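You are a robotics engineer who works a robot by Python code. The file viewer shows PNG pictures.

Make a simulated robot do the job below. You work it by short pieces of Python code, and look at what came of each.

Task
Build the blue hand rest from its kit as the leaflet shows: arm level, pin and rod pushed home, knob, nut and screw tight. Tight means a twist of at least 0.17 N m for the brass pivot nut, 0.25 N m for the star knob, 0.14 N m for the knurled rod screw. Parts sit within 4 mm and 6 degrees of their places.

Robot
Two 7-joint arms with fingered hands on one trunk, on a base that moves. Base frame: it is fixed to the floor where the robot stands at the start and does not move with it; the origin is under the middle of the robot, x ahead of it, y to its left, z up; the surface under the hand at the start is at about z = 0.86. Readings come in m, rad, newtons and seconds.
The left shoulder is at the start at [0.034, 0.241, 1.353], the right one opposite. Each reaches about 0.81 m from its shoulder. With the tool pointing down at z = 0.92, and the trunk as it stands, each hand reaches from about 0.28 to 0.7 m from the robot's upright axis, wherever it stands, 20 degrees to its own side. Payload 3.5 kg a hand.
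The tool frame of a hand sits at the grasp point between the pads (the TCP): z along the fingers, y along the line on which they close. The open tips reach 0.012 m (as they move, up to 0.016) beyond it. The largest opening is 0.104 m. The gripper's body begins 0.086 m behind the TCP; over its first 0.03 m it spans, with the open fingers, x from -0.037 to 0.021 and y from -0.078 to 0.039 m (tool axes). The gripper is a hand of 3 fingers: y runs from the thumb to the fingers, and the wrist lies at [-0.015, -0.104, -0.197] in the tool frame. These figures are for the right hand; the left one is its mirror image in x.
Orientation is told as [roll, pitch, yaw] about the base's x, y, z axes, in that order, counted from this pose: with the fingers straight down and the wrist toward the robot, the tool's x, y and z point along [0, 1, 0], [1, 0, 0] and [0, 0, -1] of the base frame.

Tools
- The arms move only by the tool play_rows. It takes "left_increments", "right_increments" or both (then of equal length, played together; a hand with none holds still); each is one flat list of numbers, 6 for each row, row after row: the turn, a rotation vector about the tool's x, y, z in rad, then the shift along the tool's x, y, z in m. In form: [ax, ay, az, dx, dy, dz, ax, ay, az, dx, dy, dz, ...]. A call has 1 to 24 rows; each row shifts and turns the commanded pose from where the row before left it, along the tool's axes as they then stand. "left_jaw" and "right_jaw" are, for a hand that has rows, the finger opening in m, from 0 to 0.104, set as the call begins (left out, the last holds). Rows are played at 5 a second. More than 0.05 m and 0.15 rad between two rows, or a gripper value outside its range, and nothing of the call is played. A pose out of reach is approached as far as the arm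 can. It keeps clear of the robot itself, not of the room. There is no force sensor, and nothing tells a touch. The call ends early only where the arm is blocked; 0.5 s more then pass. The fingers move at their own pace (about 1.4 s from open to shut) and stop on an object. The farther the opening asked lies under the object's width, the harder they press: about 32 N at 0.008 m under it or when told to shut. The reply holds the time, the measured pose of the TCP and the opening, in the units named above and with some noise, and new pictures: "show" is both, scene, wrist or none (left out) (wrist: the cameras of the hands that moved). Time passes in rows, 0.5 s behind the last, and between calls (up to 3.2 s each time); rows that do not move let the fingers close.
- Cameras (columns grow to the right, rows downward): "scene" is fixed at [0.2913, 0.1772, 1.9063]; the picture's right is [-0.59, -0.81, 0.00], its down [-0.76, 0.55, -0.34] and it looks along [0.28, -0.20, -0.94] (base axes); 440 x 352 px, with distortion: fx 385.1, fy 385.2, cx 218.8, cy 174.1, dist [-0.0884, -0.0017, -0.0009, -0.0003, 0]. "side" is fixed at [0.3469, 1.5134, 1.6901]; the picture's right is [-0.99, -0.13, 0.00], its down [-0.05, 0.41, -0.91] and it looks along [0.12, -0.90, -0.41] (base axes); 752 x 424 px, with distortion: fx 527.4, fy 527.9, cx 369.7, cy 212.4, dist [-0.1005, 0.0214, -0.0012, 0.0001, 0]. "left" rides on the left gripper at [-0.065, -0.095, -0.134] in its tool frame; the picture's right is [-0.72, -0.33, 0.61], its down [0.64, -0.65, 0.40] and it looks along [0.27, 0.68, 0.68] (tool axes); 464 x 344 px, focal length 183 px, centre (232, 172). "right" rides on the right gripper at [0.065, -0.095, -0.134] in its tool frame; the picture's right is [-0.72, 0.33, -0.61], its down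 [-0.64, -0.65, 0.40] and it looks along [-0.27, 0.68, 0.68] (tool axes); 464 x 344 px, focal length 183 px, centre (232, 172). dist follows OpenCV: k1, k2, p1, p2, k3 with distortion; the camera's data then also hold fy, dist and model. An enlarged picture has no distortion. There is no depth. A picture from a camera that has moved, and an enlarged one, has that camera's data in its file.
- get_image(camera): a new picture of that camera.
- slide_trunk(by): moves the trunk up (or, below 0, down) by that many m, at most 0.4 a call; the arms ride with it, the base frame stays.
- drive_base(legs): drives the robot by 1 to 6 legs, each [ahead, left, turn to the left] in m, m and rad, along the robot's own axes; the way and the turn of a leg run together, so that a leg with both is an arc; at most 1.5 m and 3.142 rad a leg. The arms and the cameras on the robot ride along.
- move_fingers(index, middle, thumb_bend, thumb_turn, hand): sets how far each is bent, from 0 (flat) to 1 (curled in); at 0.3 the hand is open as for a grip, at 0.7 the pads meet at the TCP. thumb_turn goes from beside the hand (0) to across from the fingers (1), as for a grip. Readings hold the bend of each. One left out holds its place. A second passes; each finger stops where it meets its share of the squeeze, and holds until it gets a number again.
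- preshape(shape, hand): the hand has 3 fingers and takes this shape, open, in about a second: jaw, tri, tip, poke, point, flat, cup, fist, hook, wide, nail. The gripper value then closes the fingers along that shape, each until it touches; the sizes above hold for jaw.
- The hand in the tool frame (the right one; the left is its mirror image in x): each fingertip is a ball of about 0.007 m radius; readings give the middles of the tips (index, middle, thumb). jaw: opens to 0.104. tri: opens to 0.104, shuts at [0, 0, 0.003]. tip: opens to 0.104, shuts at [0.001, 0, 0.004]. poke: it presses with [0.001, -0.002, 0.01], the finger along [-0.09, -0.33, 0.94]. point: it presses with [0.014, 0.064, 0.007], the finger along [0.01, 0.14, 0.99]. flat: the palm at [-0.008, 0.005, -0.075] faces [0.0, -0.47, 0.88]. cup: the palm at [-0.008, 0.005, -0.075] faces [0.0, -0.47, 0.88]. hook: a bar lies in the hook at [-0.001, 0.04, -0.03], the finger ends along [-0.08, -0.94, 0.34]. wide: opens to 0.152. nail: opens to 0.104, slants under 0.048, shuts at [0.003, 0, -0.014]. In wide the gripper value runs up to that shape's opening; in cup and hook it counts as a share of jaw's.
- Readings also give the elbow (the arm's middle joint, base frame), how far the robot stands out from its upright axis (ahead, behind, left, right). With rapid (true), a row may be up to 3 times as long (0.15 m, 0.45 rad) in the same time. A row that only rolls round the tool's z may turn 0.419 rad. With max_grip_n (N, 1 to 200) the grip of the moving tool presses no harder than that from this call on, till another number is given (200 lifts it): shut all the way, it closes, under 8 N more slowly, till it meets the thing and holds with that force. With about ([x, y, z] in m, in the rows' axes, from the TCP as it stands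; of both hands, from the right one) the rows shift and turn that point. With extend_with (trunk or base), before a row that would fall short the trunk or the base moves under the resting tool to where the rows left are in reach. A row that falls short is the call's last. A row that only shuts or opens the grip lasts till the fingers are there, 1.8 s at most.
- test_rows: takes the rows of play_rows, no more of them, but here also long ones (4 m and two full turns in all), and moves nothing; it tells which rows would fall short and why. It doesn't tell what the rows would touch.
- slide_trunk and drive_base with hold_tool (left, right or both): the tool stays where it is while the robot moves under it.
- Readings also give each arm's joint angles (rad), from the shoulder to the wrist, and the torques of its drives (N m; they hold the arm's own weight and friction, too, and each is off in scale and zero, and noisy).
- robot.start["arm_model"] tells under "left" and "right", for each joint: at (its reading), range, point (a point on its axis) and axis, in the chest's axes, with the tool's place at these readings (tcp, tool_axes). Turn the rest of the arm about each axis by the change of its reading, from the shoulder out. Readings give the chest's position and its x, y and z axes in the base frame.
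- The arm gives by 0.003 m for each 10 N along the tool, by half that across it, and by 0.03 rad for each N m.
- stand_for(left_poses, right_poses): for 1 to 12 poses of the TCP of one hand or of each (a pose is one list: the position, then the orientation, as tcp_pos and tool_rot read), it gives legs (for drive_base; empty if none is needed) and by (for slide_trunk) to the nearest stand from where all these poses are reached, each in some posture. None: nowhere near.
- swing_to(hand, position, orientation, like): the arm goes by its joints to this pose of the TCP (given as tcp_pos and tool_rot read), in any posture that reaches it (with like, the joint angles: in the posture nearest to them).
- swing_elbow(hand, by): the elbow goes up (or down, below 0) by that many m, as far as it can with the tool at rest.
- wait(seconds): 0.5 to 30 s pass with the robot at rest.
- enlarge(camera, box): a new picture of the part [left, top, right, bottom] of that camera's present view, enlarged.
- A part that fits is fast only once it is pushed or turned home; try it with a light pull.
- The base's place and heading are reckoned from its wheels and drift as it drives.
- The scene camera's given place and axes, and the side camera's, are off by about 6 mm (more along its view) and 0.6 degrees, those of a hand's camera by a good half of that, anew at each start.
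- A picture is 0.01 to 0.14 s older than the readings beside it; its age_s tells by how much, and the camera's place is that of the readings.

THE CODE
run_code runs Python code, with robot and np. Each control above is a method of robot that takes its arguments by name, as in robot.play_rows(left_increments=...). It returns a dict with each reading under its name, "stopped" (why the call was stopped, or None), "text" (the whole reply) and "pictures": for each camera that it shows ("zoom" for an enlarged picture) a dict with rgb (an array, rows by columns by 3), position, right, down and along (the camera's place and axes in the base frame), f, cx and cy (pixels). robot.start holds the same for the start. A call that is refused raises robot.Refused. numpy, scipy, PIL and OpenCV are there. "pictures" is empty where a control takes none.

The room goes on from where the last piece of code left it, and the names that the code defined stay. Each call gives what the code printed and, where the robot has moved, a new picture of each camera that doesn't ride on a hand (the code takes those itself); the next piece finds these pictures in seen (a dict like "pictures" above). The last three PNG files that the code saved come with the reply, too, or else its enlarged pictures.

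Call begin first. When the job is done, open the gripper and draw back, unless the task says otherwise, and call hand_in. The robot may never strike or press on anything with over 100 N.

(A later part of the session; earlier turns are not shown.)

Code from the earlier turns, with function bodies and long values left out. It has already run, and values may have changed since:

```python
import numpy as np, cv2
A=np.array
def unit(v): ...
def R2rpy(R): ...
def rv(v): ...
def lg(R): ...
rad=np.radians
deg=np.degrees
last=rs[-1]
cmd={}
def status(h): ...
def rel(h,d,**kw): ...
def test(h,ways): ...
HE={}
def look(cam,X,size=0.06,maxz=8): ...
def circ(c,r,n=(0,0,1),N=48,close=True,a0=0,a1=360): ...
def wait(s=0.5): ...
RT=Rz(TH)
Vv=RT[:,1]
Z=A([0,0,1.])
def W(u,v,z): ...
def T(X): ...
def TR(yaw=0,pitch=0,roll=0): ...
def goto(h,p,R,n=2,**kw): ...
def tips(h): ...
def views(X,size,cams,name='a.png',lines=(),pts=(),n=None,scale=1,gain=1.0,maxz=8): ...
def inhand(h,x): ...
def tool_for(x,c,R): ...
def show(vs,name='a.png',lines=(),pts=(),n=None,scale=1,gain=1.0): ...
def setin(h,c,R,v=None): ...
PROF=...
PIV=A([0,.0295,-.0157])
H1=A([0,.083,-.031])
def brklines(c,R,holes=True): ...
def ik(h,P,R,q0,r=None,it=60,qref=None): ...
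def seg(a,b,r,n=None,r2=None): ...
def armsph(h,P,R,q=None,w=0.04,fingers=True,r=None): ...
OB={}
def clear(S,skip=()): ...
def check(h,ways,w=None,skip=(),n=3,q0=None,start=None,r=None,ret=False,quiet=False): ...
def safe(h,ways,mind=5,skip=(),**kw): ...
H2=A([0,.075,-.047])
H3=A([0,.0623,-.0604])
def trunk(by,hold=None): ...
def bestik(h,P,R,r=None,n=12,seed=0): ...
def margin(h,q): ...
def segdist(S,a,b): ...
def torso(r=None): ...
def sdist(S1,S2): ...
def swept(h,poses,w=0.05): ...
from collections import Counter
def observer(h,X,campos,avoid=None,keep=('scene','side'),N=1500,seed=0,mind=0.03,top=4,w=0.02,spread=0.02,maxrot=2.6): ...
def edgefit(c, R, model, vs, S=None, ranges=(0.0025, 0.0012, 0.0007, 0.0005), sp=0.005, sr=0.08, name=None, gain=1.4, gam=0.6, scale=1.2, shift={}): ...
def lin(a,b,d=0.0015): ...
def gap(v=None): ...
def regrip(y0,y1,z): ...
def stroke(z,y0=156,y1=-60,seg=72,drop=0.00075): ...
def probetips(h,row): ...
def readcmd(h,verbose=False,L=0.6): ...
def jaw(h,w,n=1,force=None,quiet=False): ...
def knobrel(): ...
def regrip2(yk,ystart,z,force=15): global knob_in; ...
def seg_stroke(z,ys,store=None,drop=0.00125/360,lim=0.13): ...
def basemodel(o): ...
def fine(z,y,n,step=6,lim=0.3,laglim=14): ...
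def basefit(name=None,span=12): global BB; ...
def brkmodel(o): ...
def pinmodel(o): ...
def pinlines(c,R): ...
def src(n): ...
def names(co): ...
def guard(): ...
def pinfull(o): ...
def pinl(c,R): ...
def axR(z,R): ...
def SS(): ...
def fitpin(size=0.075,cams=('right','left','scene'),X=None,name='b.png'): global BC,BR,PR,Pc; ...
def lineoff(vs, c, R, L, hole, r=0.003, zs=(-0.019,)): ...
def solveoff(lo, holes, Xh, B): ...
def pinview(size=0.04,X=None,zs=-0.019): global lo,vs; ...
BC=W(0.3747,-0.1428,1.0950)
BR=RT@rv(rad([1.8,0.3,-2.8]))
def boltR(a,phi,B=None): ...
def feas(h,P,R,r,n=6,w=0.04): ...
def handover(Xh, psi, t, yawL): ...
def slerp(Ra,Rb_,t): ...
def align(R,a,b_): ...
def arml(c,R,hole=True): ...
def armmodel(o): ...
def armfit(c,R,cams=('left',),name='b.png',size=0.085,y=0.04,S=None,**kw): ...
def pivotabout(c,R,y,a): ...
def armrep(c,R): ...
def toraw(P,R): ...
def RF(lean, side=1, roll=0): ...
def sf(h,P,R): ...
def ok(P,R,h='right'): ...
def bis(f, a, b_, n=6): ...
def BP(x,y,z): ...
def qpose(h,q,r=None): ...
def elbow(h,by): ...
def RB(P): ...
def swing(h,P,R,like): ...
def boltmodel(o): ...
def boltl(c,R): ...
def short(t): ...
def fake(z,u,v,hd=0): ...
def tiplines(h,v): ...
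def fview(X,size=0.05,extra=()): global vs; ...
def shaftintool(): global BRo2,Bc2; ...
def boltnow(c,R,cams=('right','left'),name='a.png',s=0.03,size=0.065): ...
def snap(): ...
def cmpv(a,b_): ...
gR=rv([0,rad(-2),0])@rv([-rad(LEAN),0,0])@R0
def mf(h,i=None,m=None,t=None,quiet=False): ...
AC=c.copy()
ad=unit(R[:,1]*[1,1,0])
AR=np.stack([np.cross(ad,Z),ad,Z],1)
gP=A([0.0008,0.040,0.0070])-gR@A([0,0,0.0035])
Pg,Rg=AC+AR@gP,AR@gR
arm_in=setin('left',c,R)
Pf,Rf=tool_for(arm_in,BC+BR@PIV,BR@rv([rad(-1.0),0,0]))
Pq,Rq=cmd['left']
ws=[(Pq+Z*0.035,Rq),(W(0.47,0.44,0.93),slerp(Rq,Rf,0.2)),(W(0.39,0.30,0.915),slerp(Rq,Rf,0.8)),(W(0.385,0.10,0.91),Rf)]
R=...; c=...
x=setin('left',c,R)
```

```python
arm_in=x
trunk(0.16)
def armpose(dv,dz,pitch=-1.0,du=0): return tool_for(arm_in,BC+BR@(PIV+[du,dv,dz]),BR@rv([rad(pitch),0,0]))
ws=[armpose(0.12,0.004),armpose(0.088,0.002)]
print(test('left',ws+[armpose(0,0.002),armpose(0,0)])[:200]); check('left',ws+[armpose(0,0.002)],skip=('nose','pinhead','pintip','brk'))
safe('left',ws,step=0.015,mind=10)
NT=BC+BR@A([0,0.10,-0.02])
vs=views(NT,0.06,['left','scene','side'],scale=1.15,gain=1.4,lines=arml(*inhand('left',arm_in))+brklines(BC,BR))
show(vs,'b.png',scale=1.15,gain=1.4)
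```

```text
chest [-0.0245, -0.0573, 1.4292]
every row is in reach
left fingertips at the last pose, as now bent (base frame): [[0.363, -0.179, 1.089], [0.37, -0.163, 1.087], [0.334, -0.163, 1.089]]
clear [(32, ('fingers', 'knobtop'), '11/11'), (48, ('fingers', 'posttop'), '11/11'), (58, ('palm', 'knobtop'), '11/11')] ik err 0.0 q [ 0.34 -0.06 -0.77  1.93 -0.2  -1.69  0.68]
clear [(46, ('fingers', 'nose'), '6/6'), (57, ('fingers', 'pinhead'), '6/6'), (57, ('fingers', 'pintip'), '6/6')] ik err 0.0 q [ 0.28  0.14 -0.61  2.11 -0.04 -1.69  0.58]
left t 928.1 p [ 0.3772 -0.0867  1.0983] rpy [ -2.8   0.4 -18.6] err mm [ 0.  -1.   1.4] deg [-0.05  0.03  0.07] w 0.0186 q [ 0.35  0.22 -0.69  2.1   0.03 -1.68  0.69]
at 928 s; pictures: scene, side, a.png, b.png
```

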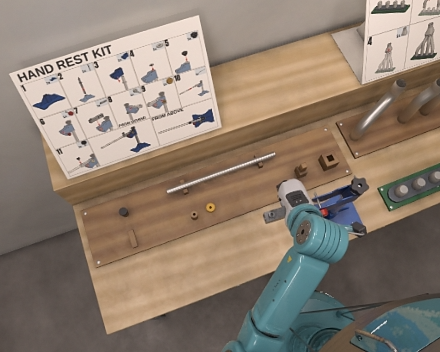

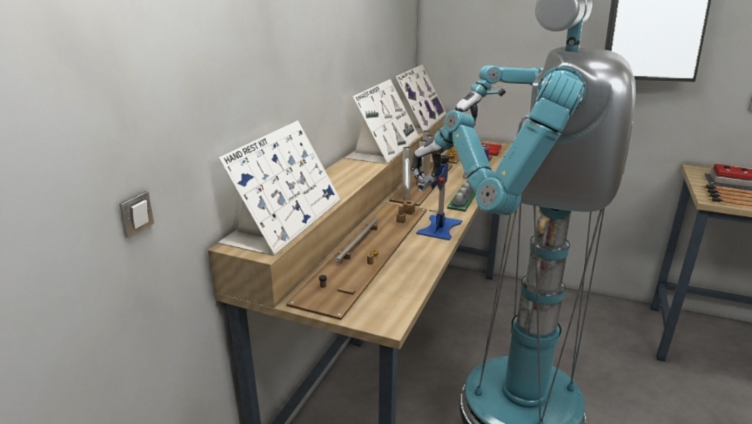

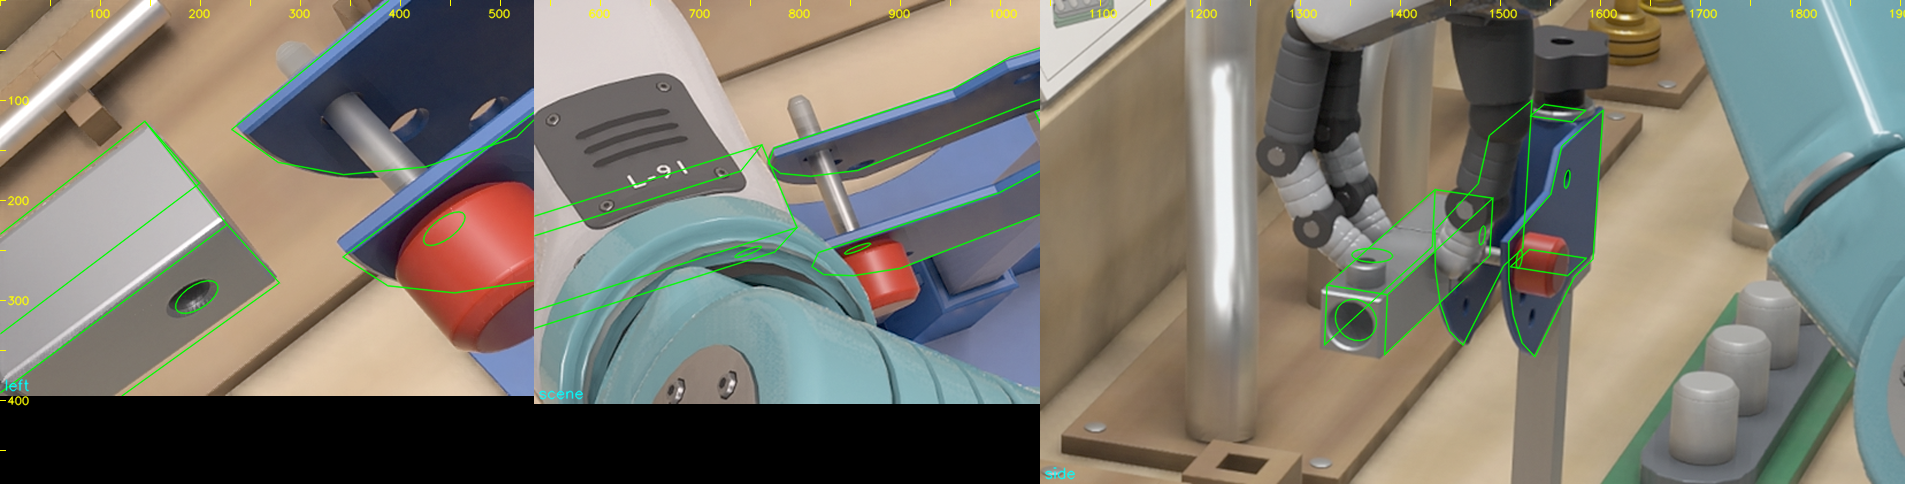

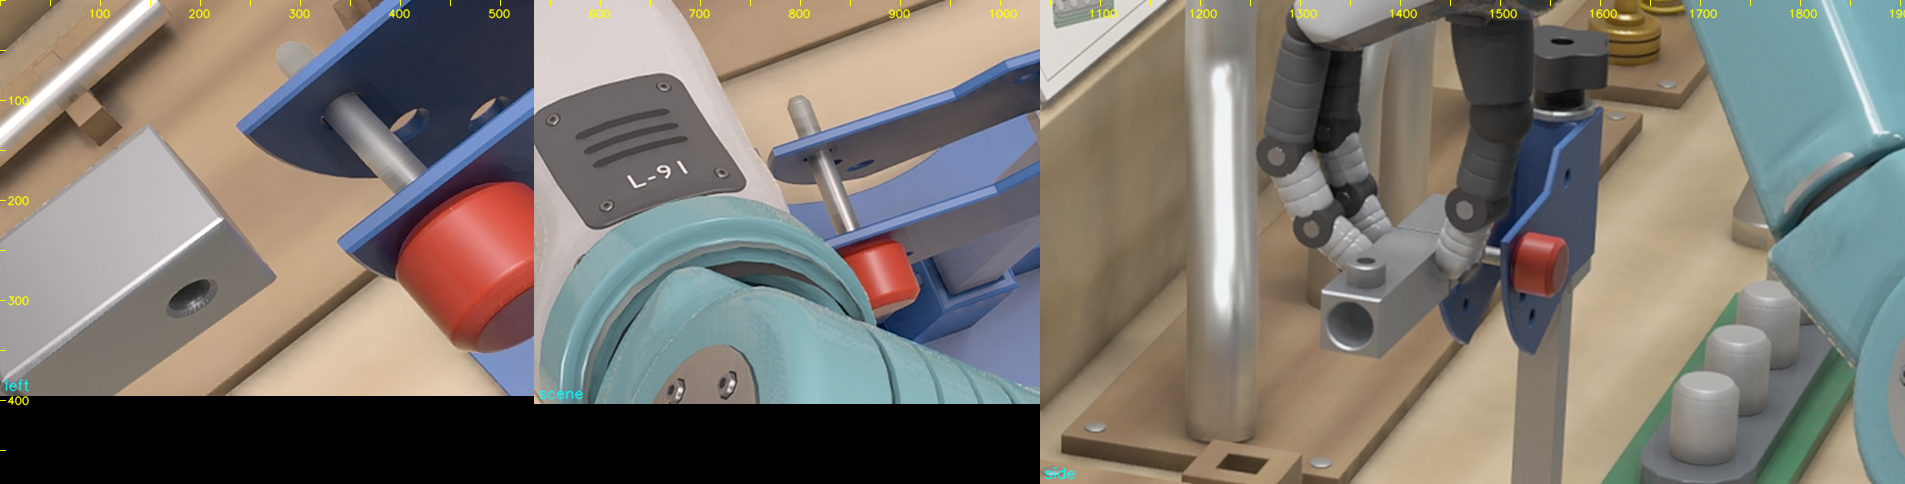

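```python
Sl=swept('left',[armpose(0,0.002),armpose(0,0)],w=0.04)
Sl=np.r_[Sl,seg(BC+BR@(PIV+[0,0,0]),BC+BR@(PIV+[0,0.19,0]),0.016)]
status('right')
Xo=BC+BR@A([0.010,0.06,-0.016])
o1=observer('right',Xo,BC+BR@A([0.125,0.035,0.01]),avoid=Sl,N=4000,mind=0.02,w=0.03,spread=0.012,keep=(),top=8,maxrot=2.8)
```

```text
right t 928.1 p [ 0.2494 -0.4606  1.1629] rpy [-0.2  0.  29.9] err mm [ 0.8  0.1 -0.2] deg [-0.2  -0.11 -0.02] w 0.031 q [ 0.1   1.31 -0.17  2.11  1.45 -1.   -0.25]
{'rot': 1028, 'hand': 1497, 'own': 784, 'ik': 690, 'avoid': 1} 0
at 928 s; pictures: none, as the robot has not moved
```

```python
ax=BR[:,0]; PVb=BC+BR@(PIV+[0.0143,0,0])
Ri=boltR(25,0); Pi0=PVb+ax*0.062; Pi1=PVb+ax*0.0075
Rpick=rv(-Vv*rad(17))@TR(85); print(T(Rpick[:,2]).round(2)); Ppick=W(0.405,-0.278,0.863)
qp=ik('right',Ppick,Rpick,A(last['right_joint angles']))[0]; print('pick',qp.round(2))
for P in (Pi0,Pi1):
    qs=[q for q in bestik('right',P,Ri,None,40) if q[5]<0]; qs.sort(key=lambda q:-margin('right',q)); print([q.round(2).tolist() for q in qs[:2]],[q.round(2).tolist() for q in qs[-1:]])
k=lg(Ri@Rpick.T); print(T(unit(k)).round(2),deg(np.linalg.norm(k)))
for sgn in (1,-1):
    kk=k if sgn>0 else k-unit(k)*2*np.pi
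    pts=[W(0.405,-0.29,0.98),W(0.42,-0.29,1.05),W(0.44,-0.26,1.08),W(0.455,-0.22,1.08),W(0.46,-0.17,1.08)]
    ws=[(p,rv(kk*t)@Rpick) for p,t in zip(pts,(0,0.25,0.5,0.75,1))]+[(Pi0,Ri)]
    q=qp; st=(Ppick,Rpick); print('sgn',sgn)
    for w in ws: q=check('right',[w],q0=q,start=st,ret=True,w=0.02,n=2,skip=('boltlying',)); st=w
```

```text
[ 0.29  0.   -0.96]
pick [ 0.33  0.57 -0.71  1.17  1.46 -0.76 -1.7 ]
[[0.9, 0.29, -0.86, 0.73, 1.75, -1.52, 1.34], [0.89, 0.28, -0.83, 0.73, 1.72, -1.53, 1.34]] [[1.42, -0.18, 2.56, 0.73, -1.67, -1.56, 0.59]]
[[0.72, 0.46, -0.85, 1.18, 1.75, -1.43, 1.53], [0.71, 0.45, -0.83, 1.18, 1.74, -1.44, 1.54]] [[1.48, -0.39, 2.4, 1.18, -1.47, -1.63, 0.32]]
[-0.    0.73 -0.69] 173.17303459604142
sgn 1
clear [(-5, ('fingers', 'green'), '1/6'), (21, ('fingers', 'apron'), '1/6')] ik err 0.0 q [ 0.35  0.82 -0.68  1.63  1.37 -0.88 -1.3 ]
clear [(76, ('fingers', 'green'), '1/7'), (77, ('fingers', 'knobtop'), '3/7')] ik err 0.0 q [ 0.64  0.73 -0.69  1.52  1.32 -1.31 -0.47]
clear [(95, ('palm', 'pipe1b'), '7/7'), (96, ('fingers', 'pipe1b'), '7/7')] ik err 0.0 q [ 0.88  0.52 -0.73  1.09  1.37 -1.59  0.07]
clear [(67, ('fingers', 'knobtop'), '7/7'), (67, ('palm', 'pipe1b'), '7/7')] ik err 0.0 q [ 1.02  0.3  -0.71  0.54  1.42 -1.68  0.49]
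clear [(54, ('fingers', 'knobtop'), '5/7'), (61, ('fingers', 'brk'), '5/7')] ik err 0.0 q [ 0.9   0.27 -0.6   0.58  1.54 -1.68  1.21]
clear [(48, ('fingers', 'knobtop'), '3/3'), (53, ('fingers', 'brk'), '3/3')] ik err 0.0 q [ 0.84  0.23 -0.61  0.73  1.53 -1.61  1.34]
sgn -1
clear [(-5, ('fingers', 'green'), '1/6'), (21, ('fingers', 'apron'), '1/6')] ik err 0.0 q [ 0.35  0.82 -0.68  1.63  1.37 -0.88 -1.3 ]
clear [(77, ('fingers', 'green'), '1/7'), (82, ('palm', 'knobtop'), '1/7')] ik err 0.0 q [ 0.23  0.92 -0.52  1.72  1.76 -0.86 -2.32]
clear [(85, ('fingers', 'knobtop'), '7/7'), (89, ('fingers', 'brk'), '7/7')] ik err 152.3 q [ 0.01  0.71 -0.17  1.55  1.77 -1.25 -2.99]
clear [(53, ('cam', 'pipe1b'), '7/7'), (69, ('fingers', 'knobtop'), '7/7')] ik err 461.7 q [-0.19  0.83 -0.17  1.6   1.83 -1.26 -2.99]
clear [(55, ('fingers', 'knobtop'), '7/7'), (56, ('cam', 'pipe1b'), '1/7')] ik err 721.7 q [-0.66  1.08  0.03  1.95  1.64 -1.22 -2.99]
clear [(48, ('fingers', 'knobtop'), '3/3'), (53, ('fingers', 'brk'), '3/3')] ik err 713.8 q [-0.51  1.01 -0.07  1.96  1.6  -1.22 -2.99]
at 928 s; pictures: none, as the robot has not moved
```

```python
PVf=BC+BR@(PIV+[-0.0143,0,0])
o1=observer('right',BC+BR@A([-0.0143,0.06,-0.016]),PVf-ax*0.14,avoid=Sl,N=2500,mind=0.025,w=0.03,spread=0.0005,keep=(),top=6,maxrot=1.7)
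```

```text
{'rot': 1394, 'avoid': 107, 'hand': 528, 'own': 430, 'ik': 36, 'torso': 5} 0
at 928 s; pictures: none, as the robot has not moved
```

```python
TS=torso(); q0=A(last['right_joint angles']); res=[]
for dist in (0.12,0.15):
  o=PVf-ax*dist
  for yaw in (-60,-40,-20,0,20):
    for pit in (0,-20,-40):
      for rol in (-20,0,20):
        R=TR(yaw)@rv([rad(-pit),0,0])@rv([0,rad(rol),0]); P=o-R@HE['right'][0]; Rc=R@HE['right'][1]
        okv=True
        for X in (PVf,BC+BR@A([-0.0143,0.11,-0.016])):
            d=Rc.T@(X-o)
            if d[2]<=0 or abs(d[0]/d[2])>1.15 or abs(d[1]/d[2])>0.85: okv=False
        if not okv: continue
        q,e=ik('right',P,R,q0,None,80)
        if e>5e-4: continue
        S=armsph('right',P,R,q,0.03); Sa=np.concatenate(list(S.values())); own=np.concatenate([S['fingers'],S['palm']])
        res.append((dist,yaw,pit,rol,T(P).round(3).tolist(),round(float(margin('right',q)),2),clear(S)[0],round(1000*sdist(Sa,Sl)),round(1000*sdist(np.concatenate([S[k] for k in S if k!='upper']),TS)),round(1000*segdist(own,o+ax*0.03,PVf)),q.round(1).tolist()))
for r_ in res:
    if r_[6][0]>12 and r_[7]>10 and r_[9]>5: print(r_)
print(len(res))
```

```text
0
at 928 s; pictures: none, as the robot has not moved
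```

```python
print(HE['right'][0].round(3),HE['right'][1].T.round(2))
res=[]; why=Counter()
for dist in (0.12,0.15):
  o=PVf-ax*dist
  for yaw in (-40,-20,0,20,40,60):
    for pit in (0,20,40,60):
      for rol in (-20,0,20):
        R=TR(yaw)@rv([rad(-pit),0,0])@rv([0,rad(rol),0]); P=o-R@HE['right'][0]; Rc=R@HE['right'][1]
        okv=True
        for X in (PVf,BC+BR@A([-0.0143,0.11,-0.016])):
            d=Rc.T@(X-o)
            if d[2]<=0 or abs(d[0]/d[2])>1.15 or abs(d[1]/d[2])>0.85: okv=False
        if not okv: why['view']+=1; continue
        q,e=ik('right',P,R,q0,None,80)
        if e>5e-4: why['ik']+=1; continue
        S=armsph('right',P,R,q,0.03); Sa=np.concatenate(list(S.values())); own=np.concatenate([S['fingers'],S['palm']])
        res.append((dist,yaw,pit,rol,T(P).round(3).tolist(),round(float(margin('right',q)),2),clear(S)[0],round(1000*sdist(Sa,Sl)),round(1000*sdist(np.concatenate([S[k] for k in S if k!='upper']),TS)),round(1000*segdist(own,o+ax*0.03,PVf)),q.round(1).tolist()))
print(why,len(res))
for r_ in res:
    if r_[6][0]>8 and r_[9]>3: print(r_)
```

```text
[ 0.065 -0.099 -0.134] [[-0.72  0.33 -0.61]
 [-0.64 -0.65  0.4 ]
 [-0.27  0.68  0.68]]
Counter({'view': 80}) 64
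(0.15, -20, 40, 20, [0.367, -0.178, 1.032], 0.01, (9, 'fingers', 'post'), 51, -114, 55, [-0.5, -0.4, -0.1, 1.9, -1.6, -0.0, 1.4])
(0.15, -20, 60, 20, [0.374, -0.18, 1.093], 0.01, (10, 'fingers', 'brk'), 41, -113, 52, [-0.6, -0.4, -0.1, 1.9, -0.3, 0.4, 0.1])
at 928 s; pictures: none, as the robot has not moved
```

```python
rng=np.random.default_rng(1); res=[]; why=Counter(); qi=A([0.8,0.35,-0.8,1.0,1.7,-1.45,1.45])
for i in range(3000):
    R=boltR(rng.uniform(-5,35),rng.uniform(-40,5)); R=R@rv([0,0,rad(rng.uniform(-25,25))])
    P=W(rng.uniform(0.41,0.50),rng.uniform(-0.2,-0.03),rng.uniform(0.98,1.12)); o=P+R@HE['right'][0]; Rc=R@HE['right'][1]
    tg=(PVb,BC+BR@A([0.012,0.105,-0.016]))
    if any((lambda d:d[2]<=0 or abs(d[0]/d[2])>1.1 or abs(d[1]/d[2])>0.8)(Rc.T@(X-o)) for X in tg): why['view']+=1; continue
    S=armsph('right',P,R,None,0.03); own=np.concatenate([S['fingers'],S['palm']])
    if min(segdist(own,o+unit(X-o)*0.03,X) for X in tg)<0.008: why['own']+=1; continue
    q,e=ik('right',P,R,qi,None,50)
    if e>5e-4 or margin('right',q)<0.3: why['ik']+=1; continue
    S=armsph('right',P,R,q,0.03); cl=min(clear(S)[0][0],1000*sdist(np.concatenate(list(S.values())),Sl))
    if cl<18: why['cl']+=1; continue
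    res.append((deg(np.arccos(unit(o-PVb)@ax)),np.linalg.norm(o-PVb),cl,P,R,q,o))
res.sort(key=lambda x:x[0]+100*x[1]); print(why,len(res))
for r_ in res[:6]: print(np.round(r_[:3],3),T(r_[3]).round(3),'cam',T(r_[6]).round(3),r_[5].round(2))
```

```text
Counter({'own': 1485, 'ik': 673, 'view': 517, 'cl': 101}) 224
[19.645  0.166 28.272] [ 0.443 -0.04   1.032] cam [ 0.545 -0.152  1.126] [ 0.82  0.12 -0.83  0.64  1.67 -1.34  1.35]
[24.855  0.176 41.897] [ 0.464 -0.043  1.04 ] cam [ 0.546 -0.194  1.09 ] [ 0.76  0.09 -0.68  0.51  1.85 -1.3   1.31]
[25.199  0.183 42.   ] [ 0.477 -0.056  1.024] cam [ 0.553 -0.193  1.11 ] [ 0.74  0.21 -0.8   0.81  1.64 -1.17  1.71]
[26.862  0.176 26.   ] [ 0.454 -0.057  1.016] cam [ 0.544 -0.201  1.074] [ 0.73  0.19 -0.79  0.74  1.73 -1.28  1.84]
[28.605  0.169 21.   ] [ 0.439 -0.067  1.026] cam [ 0.534 -0.199  1.098] [ 0.7   0.27 -0.82  0.92  1.68 -1.29  1.84]
[27.306  0.183 36.262] [ 0.479 -0.032  1.074] cam [ 0.55  -0.182  1.137] [ 0.78  0.08 -0.64  0.55  1.85 -1.26  1.09]
at 928 s; pictures: none, as the robot has not moved
```

```python
Pob,Rob=res[2][3],res[2][4]
kk=lg(Ri@Rpick.T)
TURN=[(W(0.42,-0.29,1.05),rv(kk*0.25)@Rpick),(W(0.435,-0.26,1.06),rv(kk*0.5)@Rpick),(W(0.445,-0.22,1.06),rv(kk*0.75)@Rpick)]
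ws=[(W(0.405,-0.30,1.03),Rpick)]+TURN+[(W(0.465,-0.16,1.04),Rob),(Pob,Rob)]
safe('right',ws,step=0.025,ang=0.12,mind=20)
def brkm2(o):
    # bracket outline parts that stay visible with pin and arm
    L=[]; s=np.sign(o[0])
    for a,b_ in (((-.0115,0),(.039,0)),((.049,-.016),(.097,-.020))):
        L.append(lin((s*.0140,a[0]+.002,a[1]-.0004),(s*.0140,b_[0]-.002,b_[1]-.0004),0.003))
    for hp in (PIV,H3)+((H2,) if s>0 else ()): L.append(circ(hp+[s*.0143,0,0],0.0039,(1,0,0),14))
    for a,b_ in list(zip(PROF[3:8],PROF[4:9]))[(0 if s>0 else 2):]: L.append(lin((s*.0138,*a),(s*.0138,*b_),0.003))
    return L
vs={k:look(k,BC+BR@A([0,0.075,-0.025]),0.11) for k in ('right','left')}
show(vs,'a.png',scale=2,gain=1.5); show(vs,'b.png',scale=2,gain=1.5,lines=arml(*inhand('left',arm_in))+brklines(BC,BR)+[circ(PVb,0.0034,ax)])
```

```text
clear [(42, ('flange', 'knobtop'), '46/46'), (49, ('flange', 'brk'), '46/46'), (49, ('palm', 'brk'), '46/46')] ik err 0.0 q [ 0.67  0.12 -0.51  0.81  1.37 -1.29  1.7 ]
right t 937.7 p [ 0.4446 -0.1788  1.0257] rpy [-100.2   82.   154.2] err mm [-0.9 -0.4  1.9] deg [ 0.11 -0.21  0.28] w 0.031 q [ 0.66  0.12 -0.5   0.83  1.36 -1.31  1.7 ]
at 938 s; pictures: scene, side, a.png, b.png
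```

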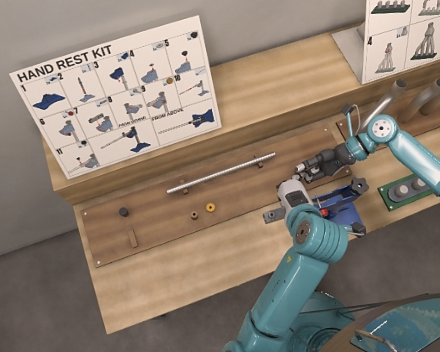

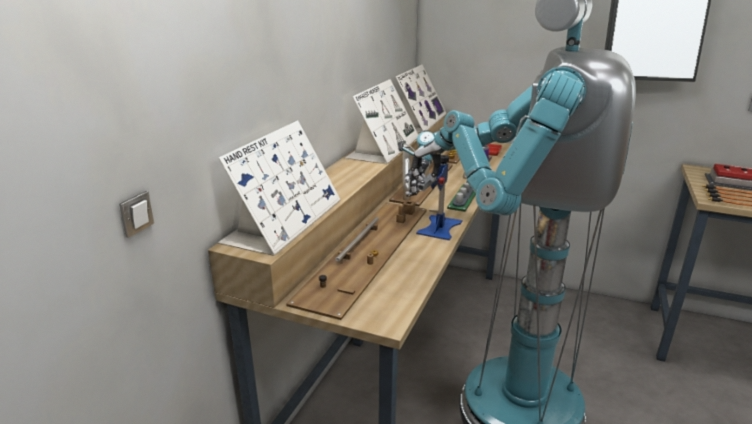

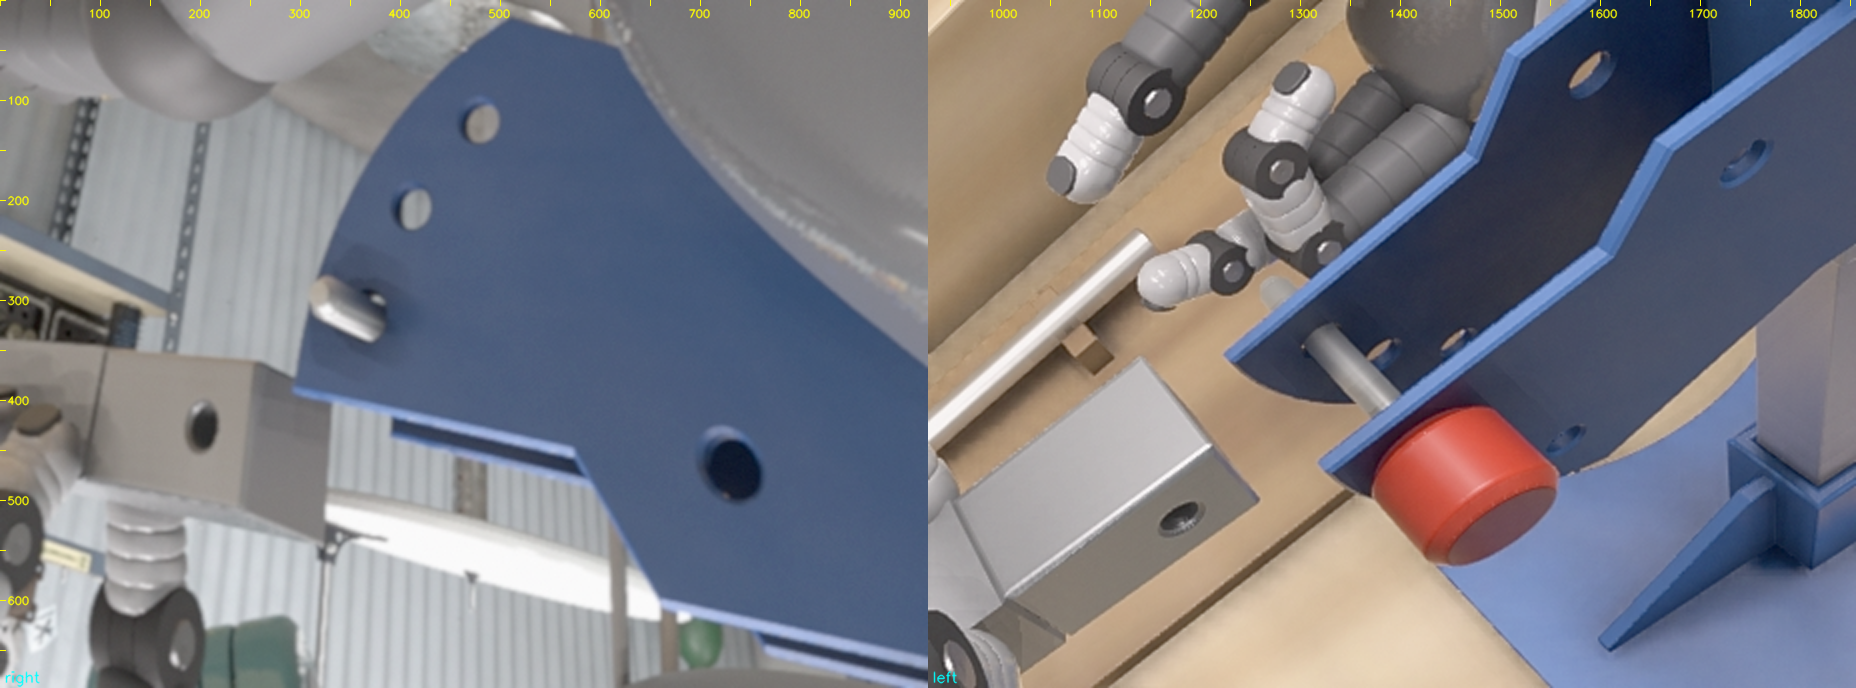

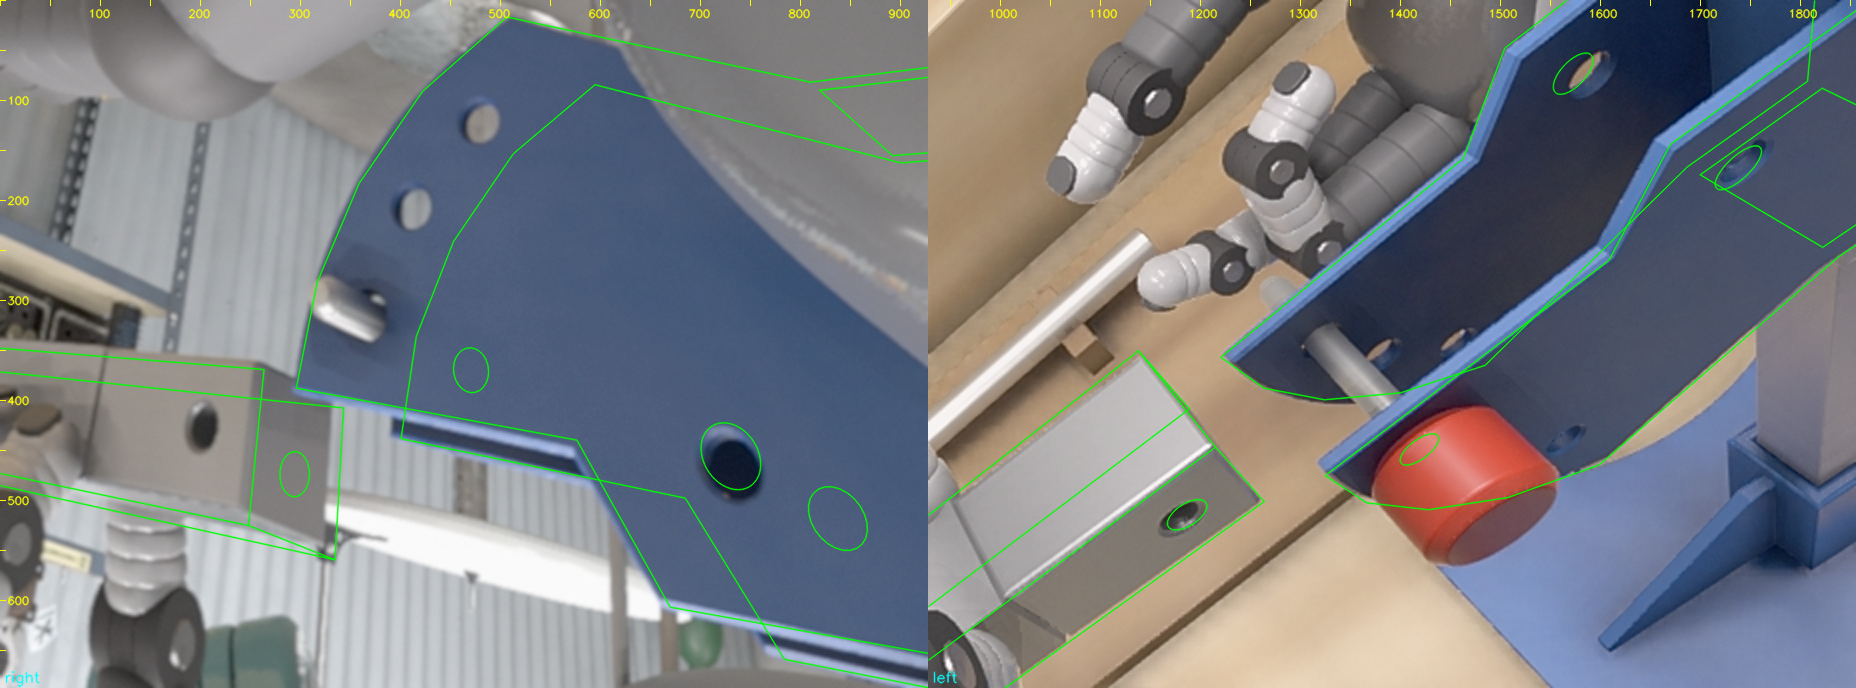

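```python
import inspect
ca,Ra=inhand('left',arm_in)
X=BC+BR@A([0,0.075,-0.015])
vs=views(X,0.11,('right','left'),'a.png',scale=2,gain=1.4)
vs2=views(X,0.16,('scene','side'),'b.png',scale=1.6,gain=1.3)
```

```text
at 938 s; pictures: a.png, b.png
```

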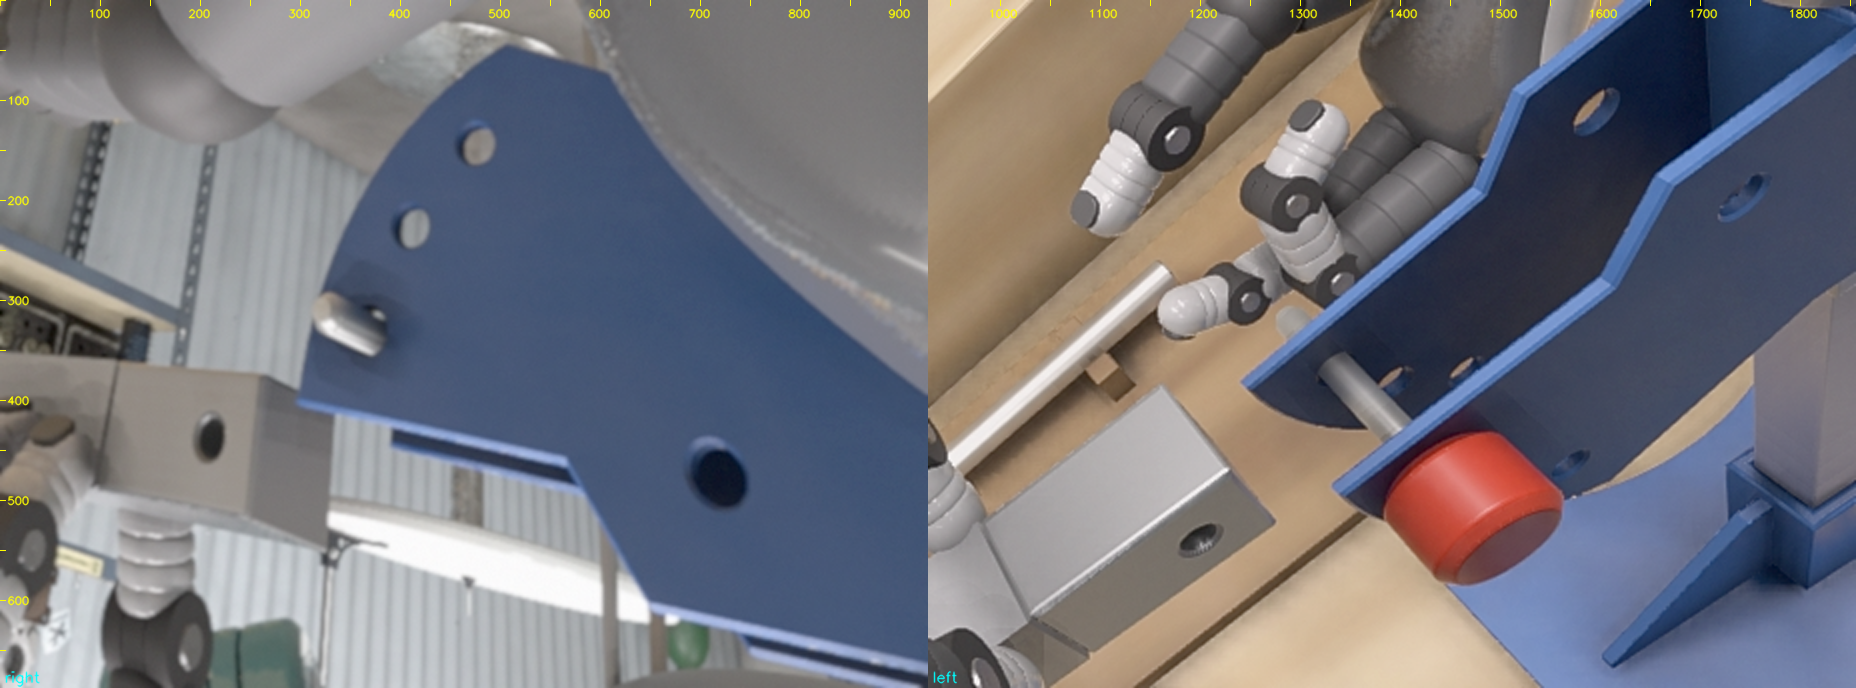

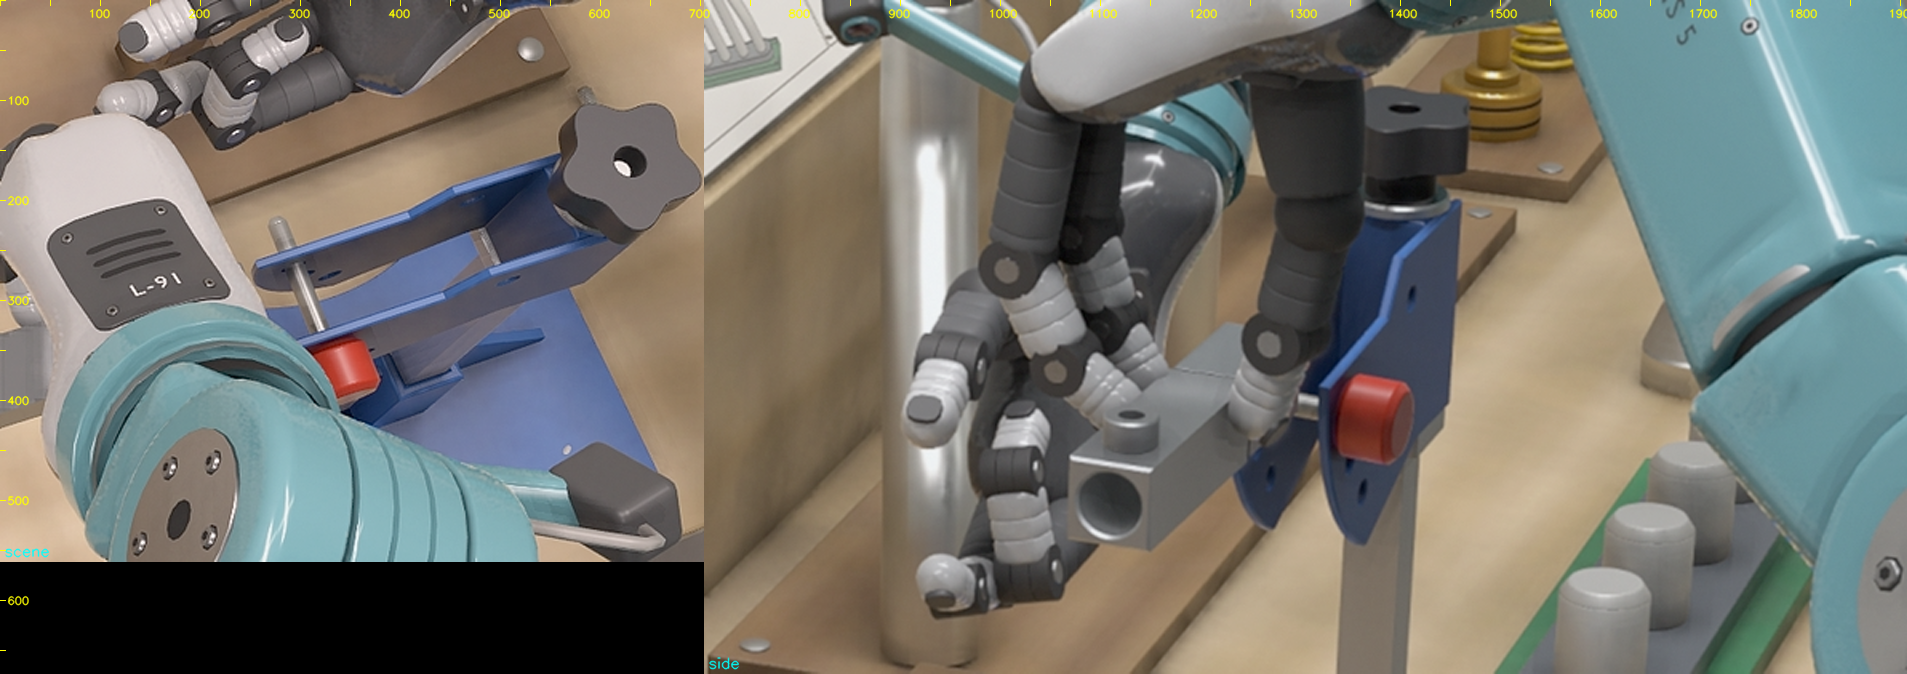

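```python
print(PROF*1000, H1,H2,H3,PIV)
def vcorr(v,cf,Rf,c0,R0_):
    # return a view whose camera is moved so that the fitted pose (cf,Rf) maps onto (c0,R0_)
    D=R0_@Rf.T; w=dict(v); w['o']=c0+D@(v['o']-cf); w['R']=D@v['R']; return w
fits={}
for k in vs:
    cf,Rf=edgefit(BC,BR,brkm2,{k:vs[k]},None,ranges=(0.002,0.0012,0.0007,0.0005),sp=0.003,sr=0.015,name='c.png' if k=='right' else 'd.png',scale=2)
    fits[k]=(cf,Rf); print(k,(BR.T@(cf+Rf@PIV-BC-BR@PIV)*1000).round(2),deg(BR.T@lg(Rf@BR.T)).round(2))
```

```text
[[-11.5   0. ]
 [ 39.    0. ]
 [ 49.  -16. ]
 [ 97.  -20. ]
 [ 94.  -36. ]
 [ 86.  -52. ]
 [ 73.  -67. ]
 [ 56.  -78. ]
 [ 11.5 -60. ]
 [-11.5 -60. ]
 [-11.5   0. ]] [ 0.     0.083 -0.031] [ 0.     0.075 -0.047] [ 0.      0.0623 -0.0604] [ 0.      0.0295 -0.0157]
right [ 0.   -0.27  0.6 ] [-0.09 -1.25 -1.72]
left [ 3.31 -4.15 -7.4 ] [2.9  0.75 1.21]
at 938 s; pictures: c.png, d.png
```

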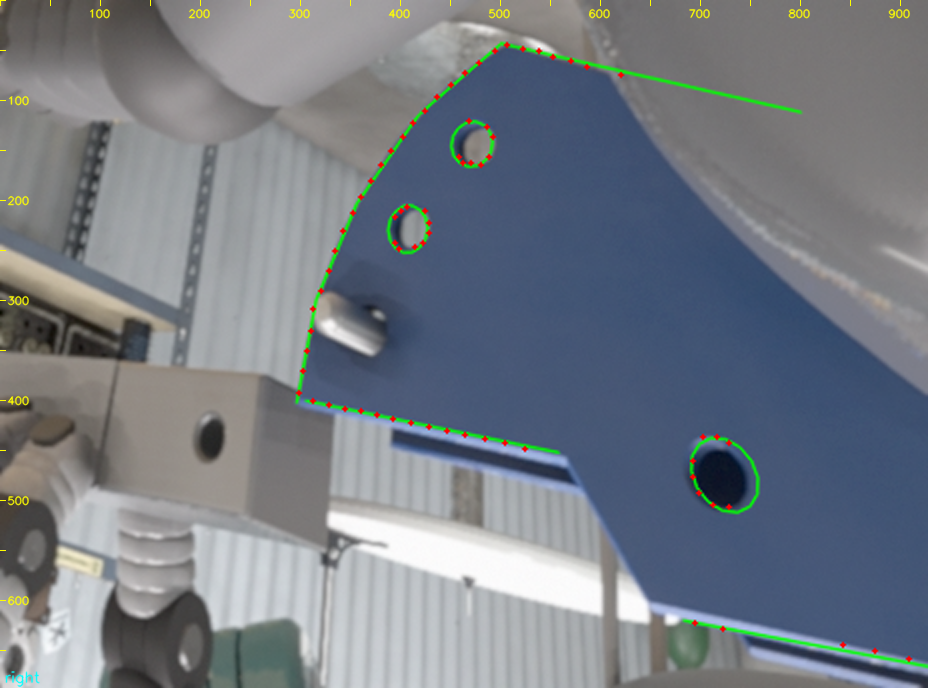

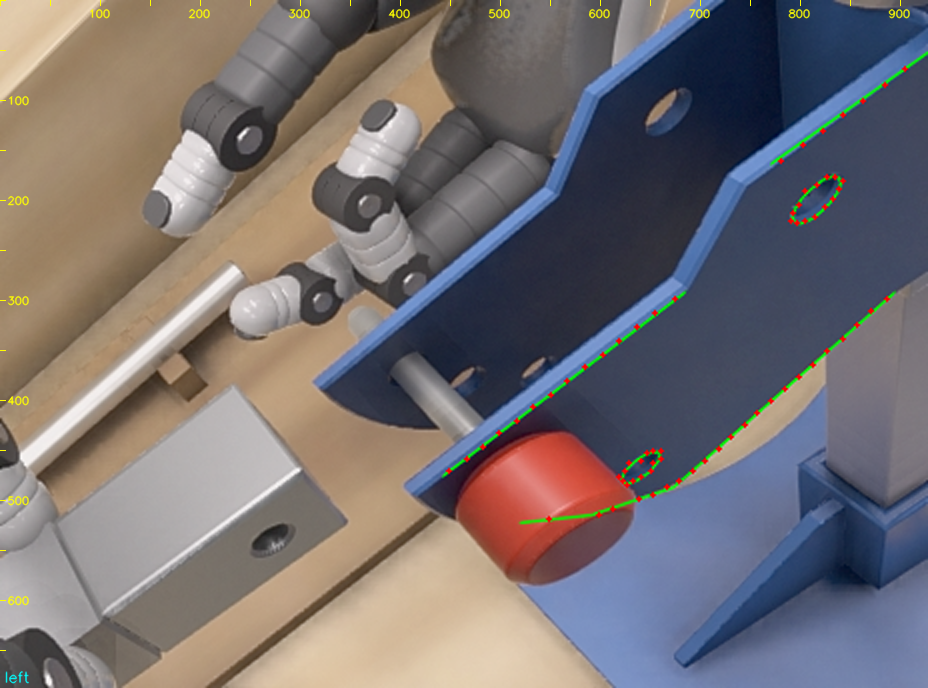

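```python
def brkm3(o):
    L=[]; s=np.sign(o[0]); above=o[2]>0.03
    for a,b_ in (((.0,0),(.039,0)),((.049,-.016),(.097,-.020)),((.039,0),(.049,-.016))):
        a=A(a);b_=A(b_);d=unit(b_-a)*0.0015; a=a+d;b_=b_-d
        for x in ((s*.0143,s*.0115,-s*.0115,-s*.0143) if above else (s*.0143,-s*.0115)):
            L.append(lin((x,*a),(x,*b_),0.003))
    L.append(circ(PIV+[s*.0143,0,0],0.0039,(1,0,0),14))
    if above:
        L.append(circ(PIV+[-s*.0115,0,0],0.0036,(1,0,0),14))
        L.append(lin((-s*.0115,.097,-.020),(-s*.0115,.094,-.036),0.003)); L.append(lin((s*.0143,.097,-.020),(s*.0143,.0958,-.026),0.002))
        L.append(lin((s*.0143,*PROF[7]),(s*.0143,.025,-.0655),0.003))
    else:
        for hp in (H2,H3): L.append(circ(hp+[s*.0143,0,0],0.0039,(1,0,0),14))
        for a,b_ in list(zip(PROF[3:7],PROF[4:8])): L.append(lin((s*.0138,*a),(s*.0138,*b_),0.003))
    return L
cb,Rb2=edgefit(BC,BR,brkm3,vs,None,ranges=(0.0015,0.001,0.0007,0.0005),sp=0.003,sr=0.015,name='c.png',scale=2)
print((BR.T@(cb+Rb2@PIV-BC-BR@PIV)*1000).round(2),deg(BR.T@lg(Rb2@BR.T)).round(2))
def armm2(o):
    h=0.011; y0=-0.0102; L=[]; sx=np.sign(o[0]); e=.0003
    ye=0.018
    L.append(lin((-sx*(h-e),y0+.001,h-e),(-sx*(h-e),ye,h-e),0.002)); L.append(lin((sx*(h-e),y0+.001,h-e),(sx*(h-e),ye,h-e),0.002))
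    L.append(lin((sx*(h-e),y0+.001,-h+e),(sx*(h-e),0.035,-h+e),0.002))
    L.append(lin((-h+.001,y0+e,h-e),(h-.001,y0+e,h-e),0.002)); L.append(lin((sx*(h-e),y0+e,-h+.001),(sx*(h-e),y0+e,h-.001),0.002))
    L.append(circ((sx*h,0,0),0.0041,(1,0,0),16))
    return L
ca,Ra=inhand('left',arm_in)
ca2,Ra2=edgefit(ca,Ra,armm2,vs,None,ranges=(0.003,0.002,0.001,0.0006),sp=0.003,sr=0.03,name='d.png',scale=2)
print('arm in bracket',(Rb2.T@(ca2-cb)-PIV).round(4),deg(lg(Rb2.T@Ra2)).round(2),' pred',(BR.T@(ca-BC)-PIV).round(4),deg(lg(BR.T@Ra)).round(2))
```

```text
[-0.45 -0.2   0.46] [-0.28 -0.86 -0.49]
arm in bracket [0.0012 0.0877 0.0019] [-0.68  1.68  0.66]  pred [0.0007 0.0872 0.0034] [-1.23 -0.02 -0.02]
at 938 s; pictures: c.png, d.png
```

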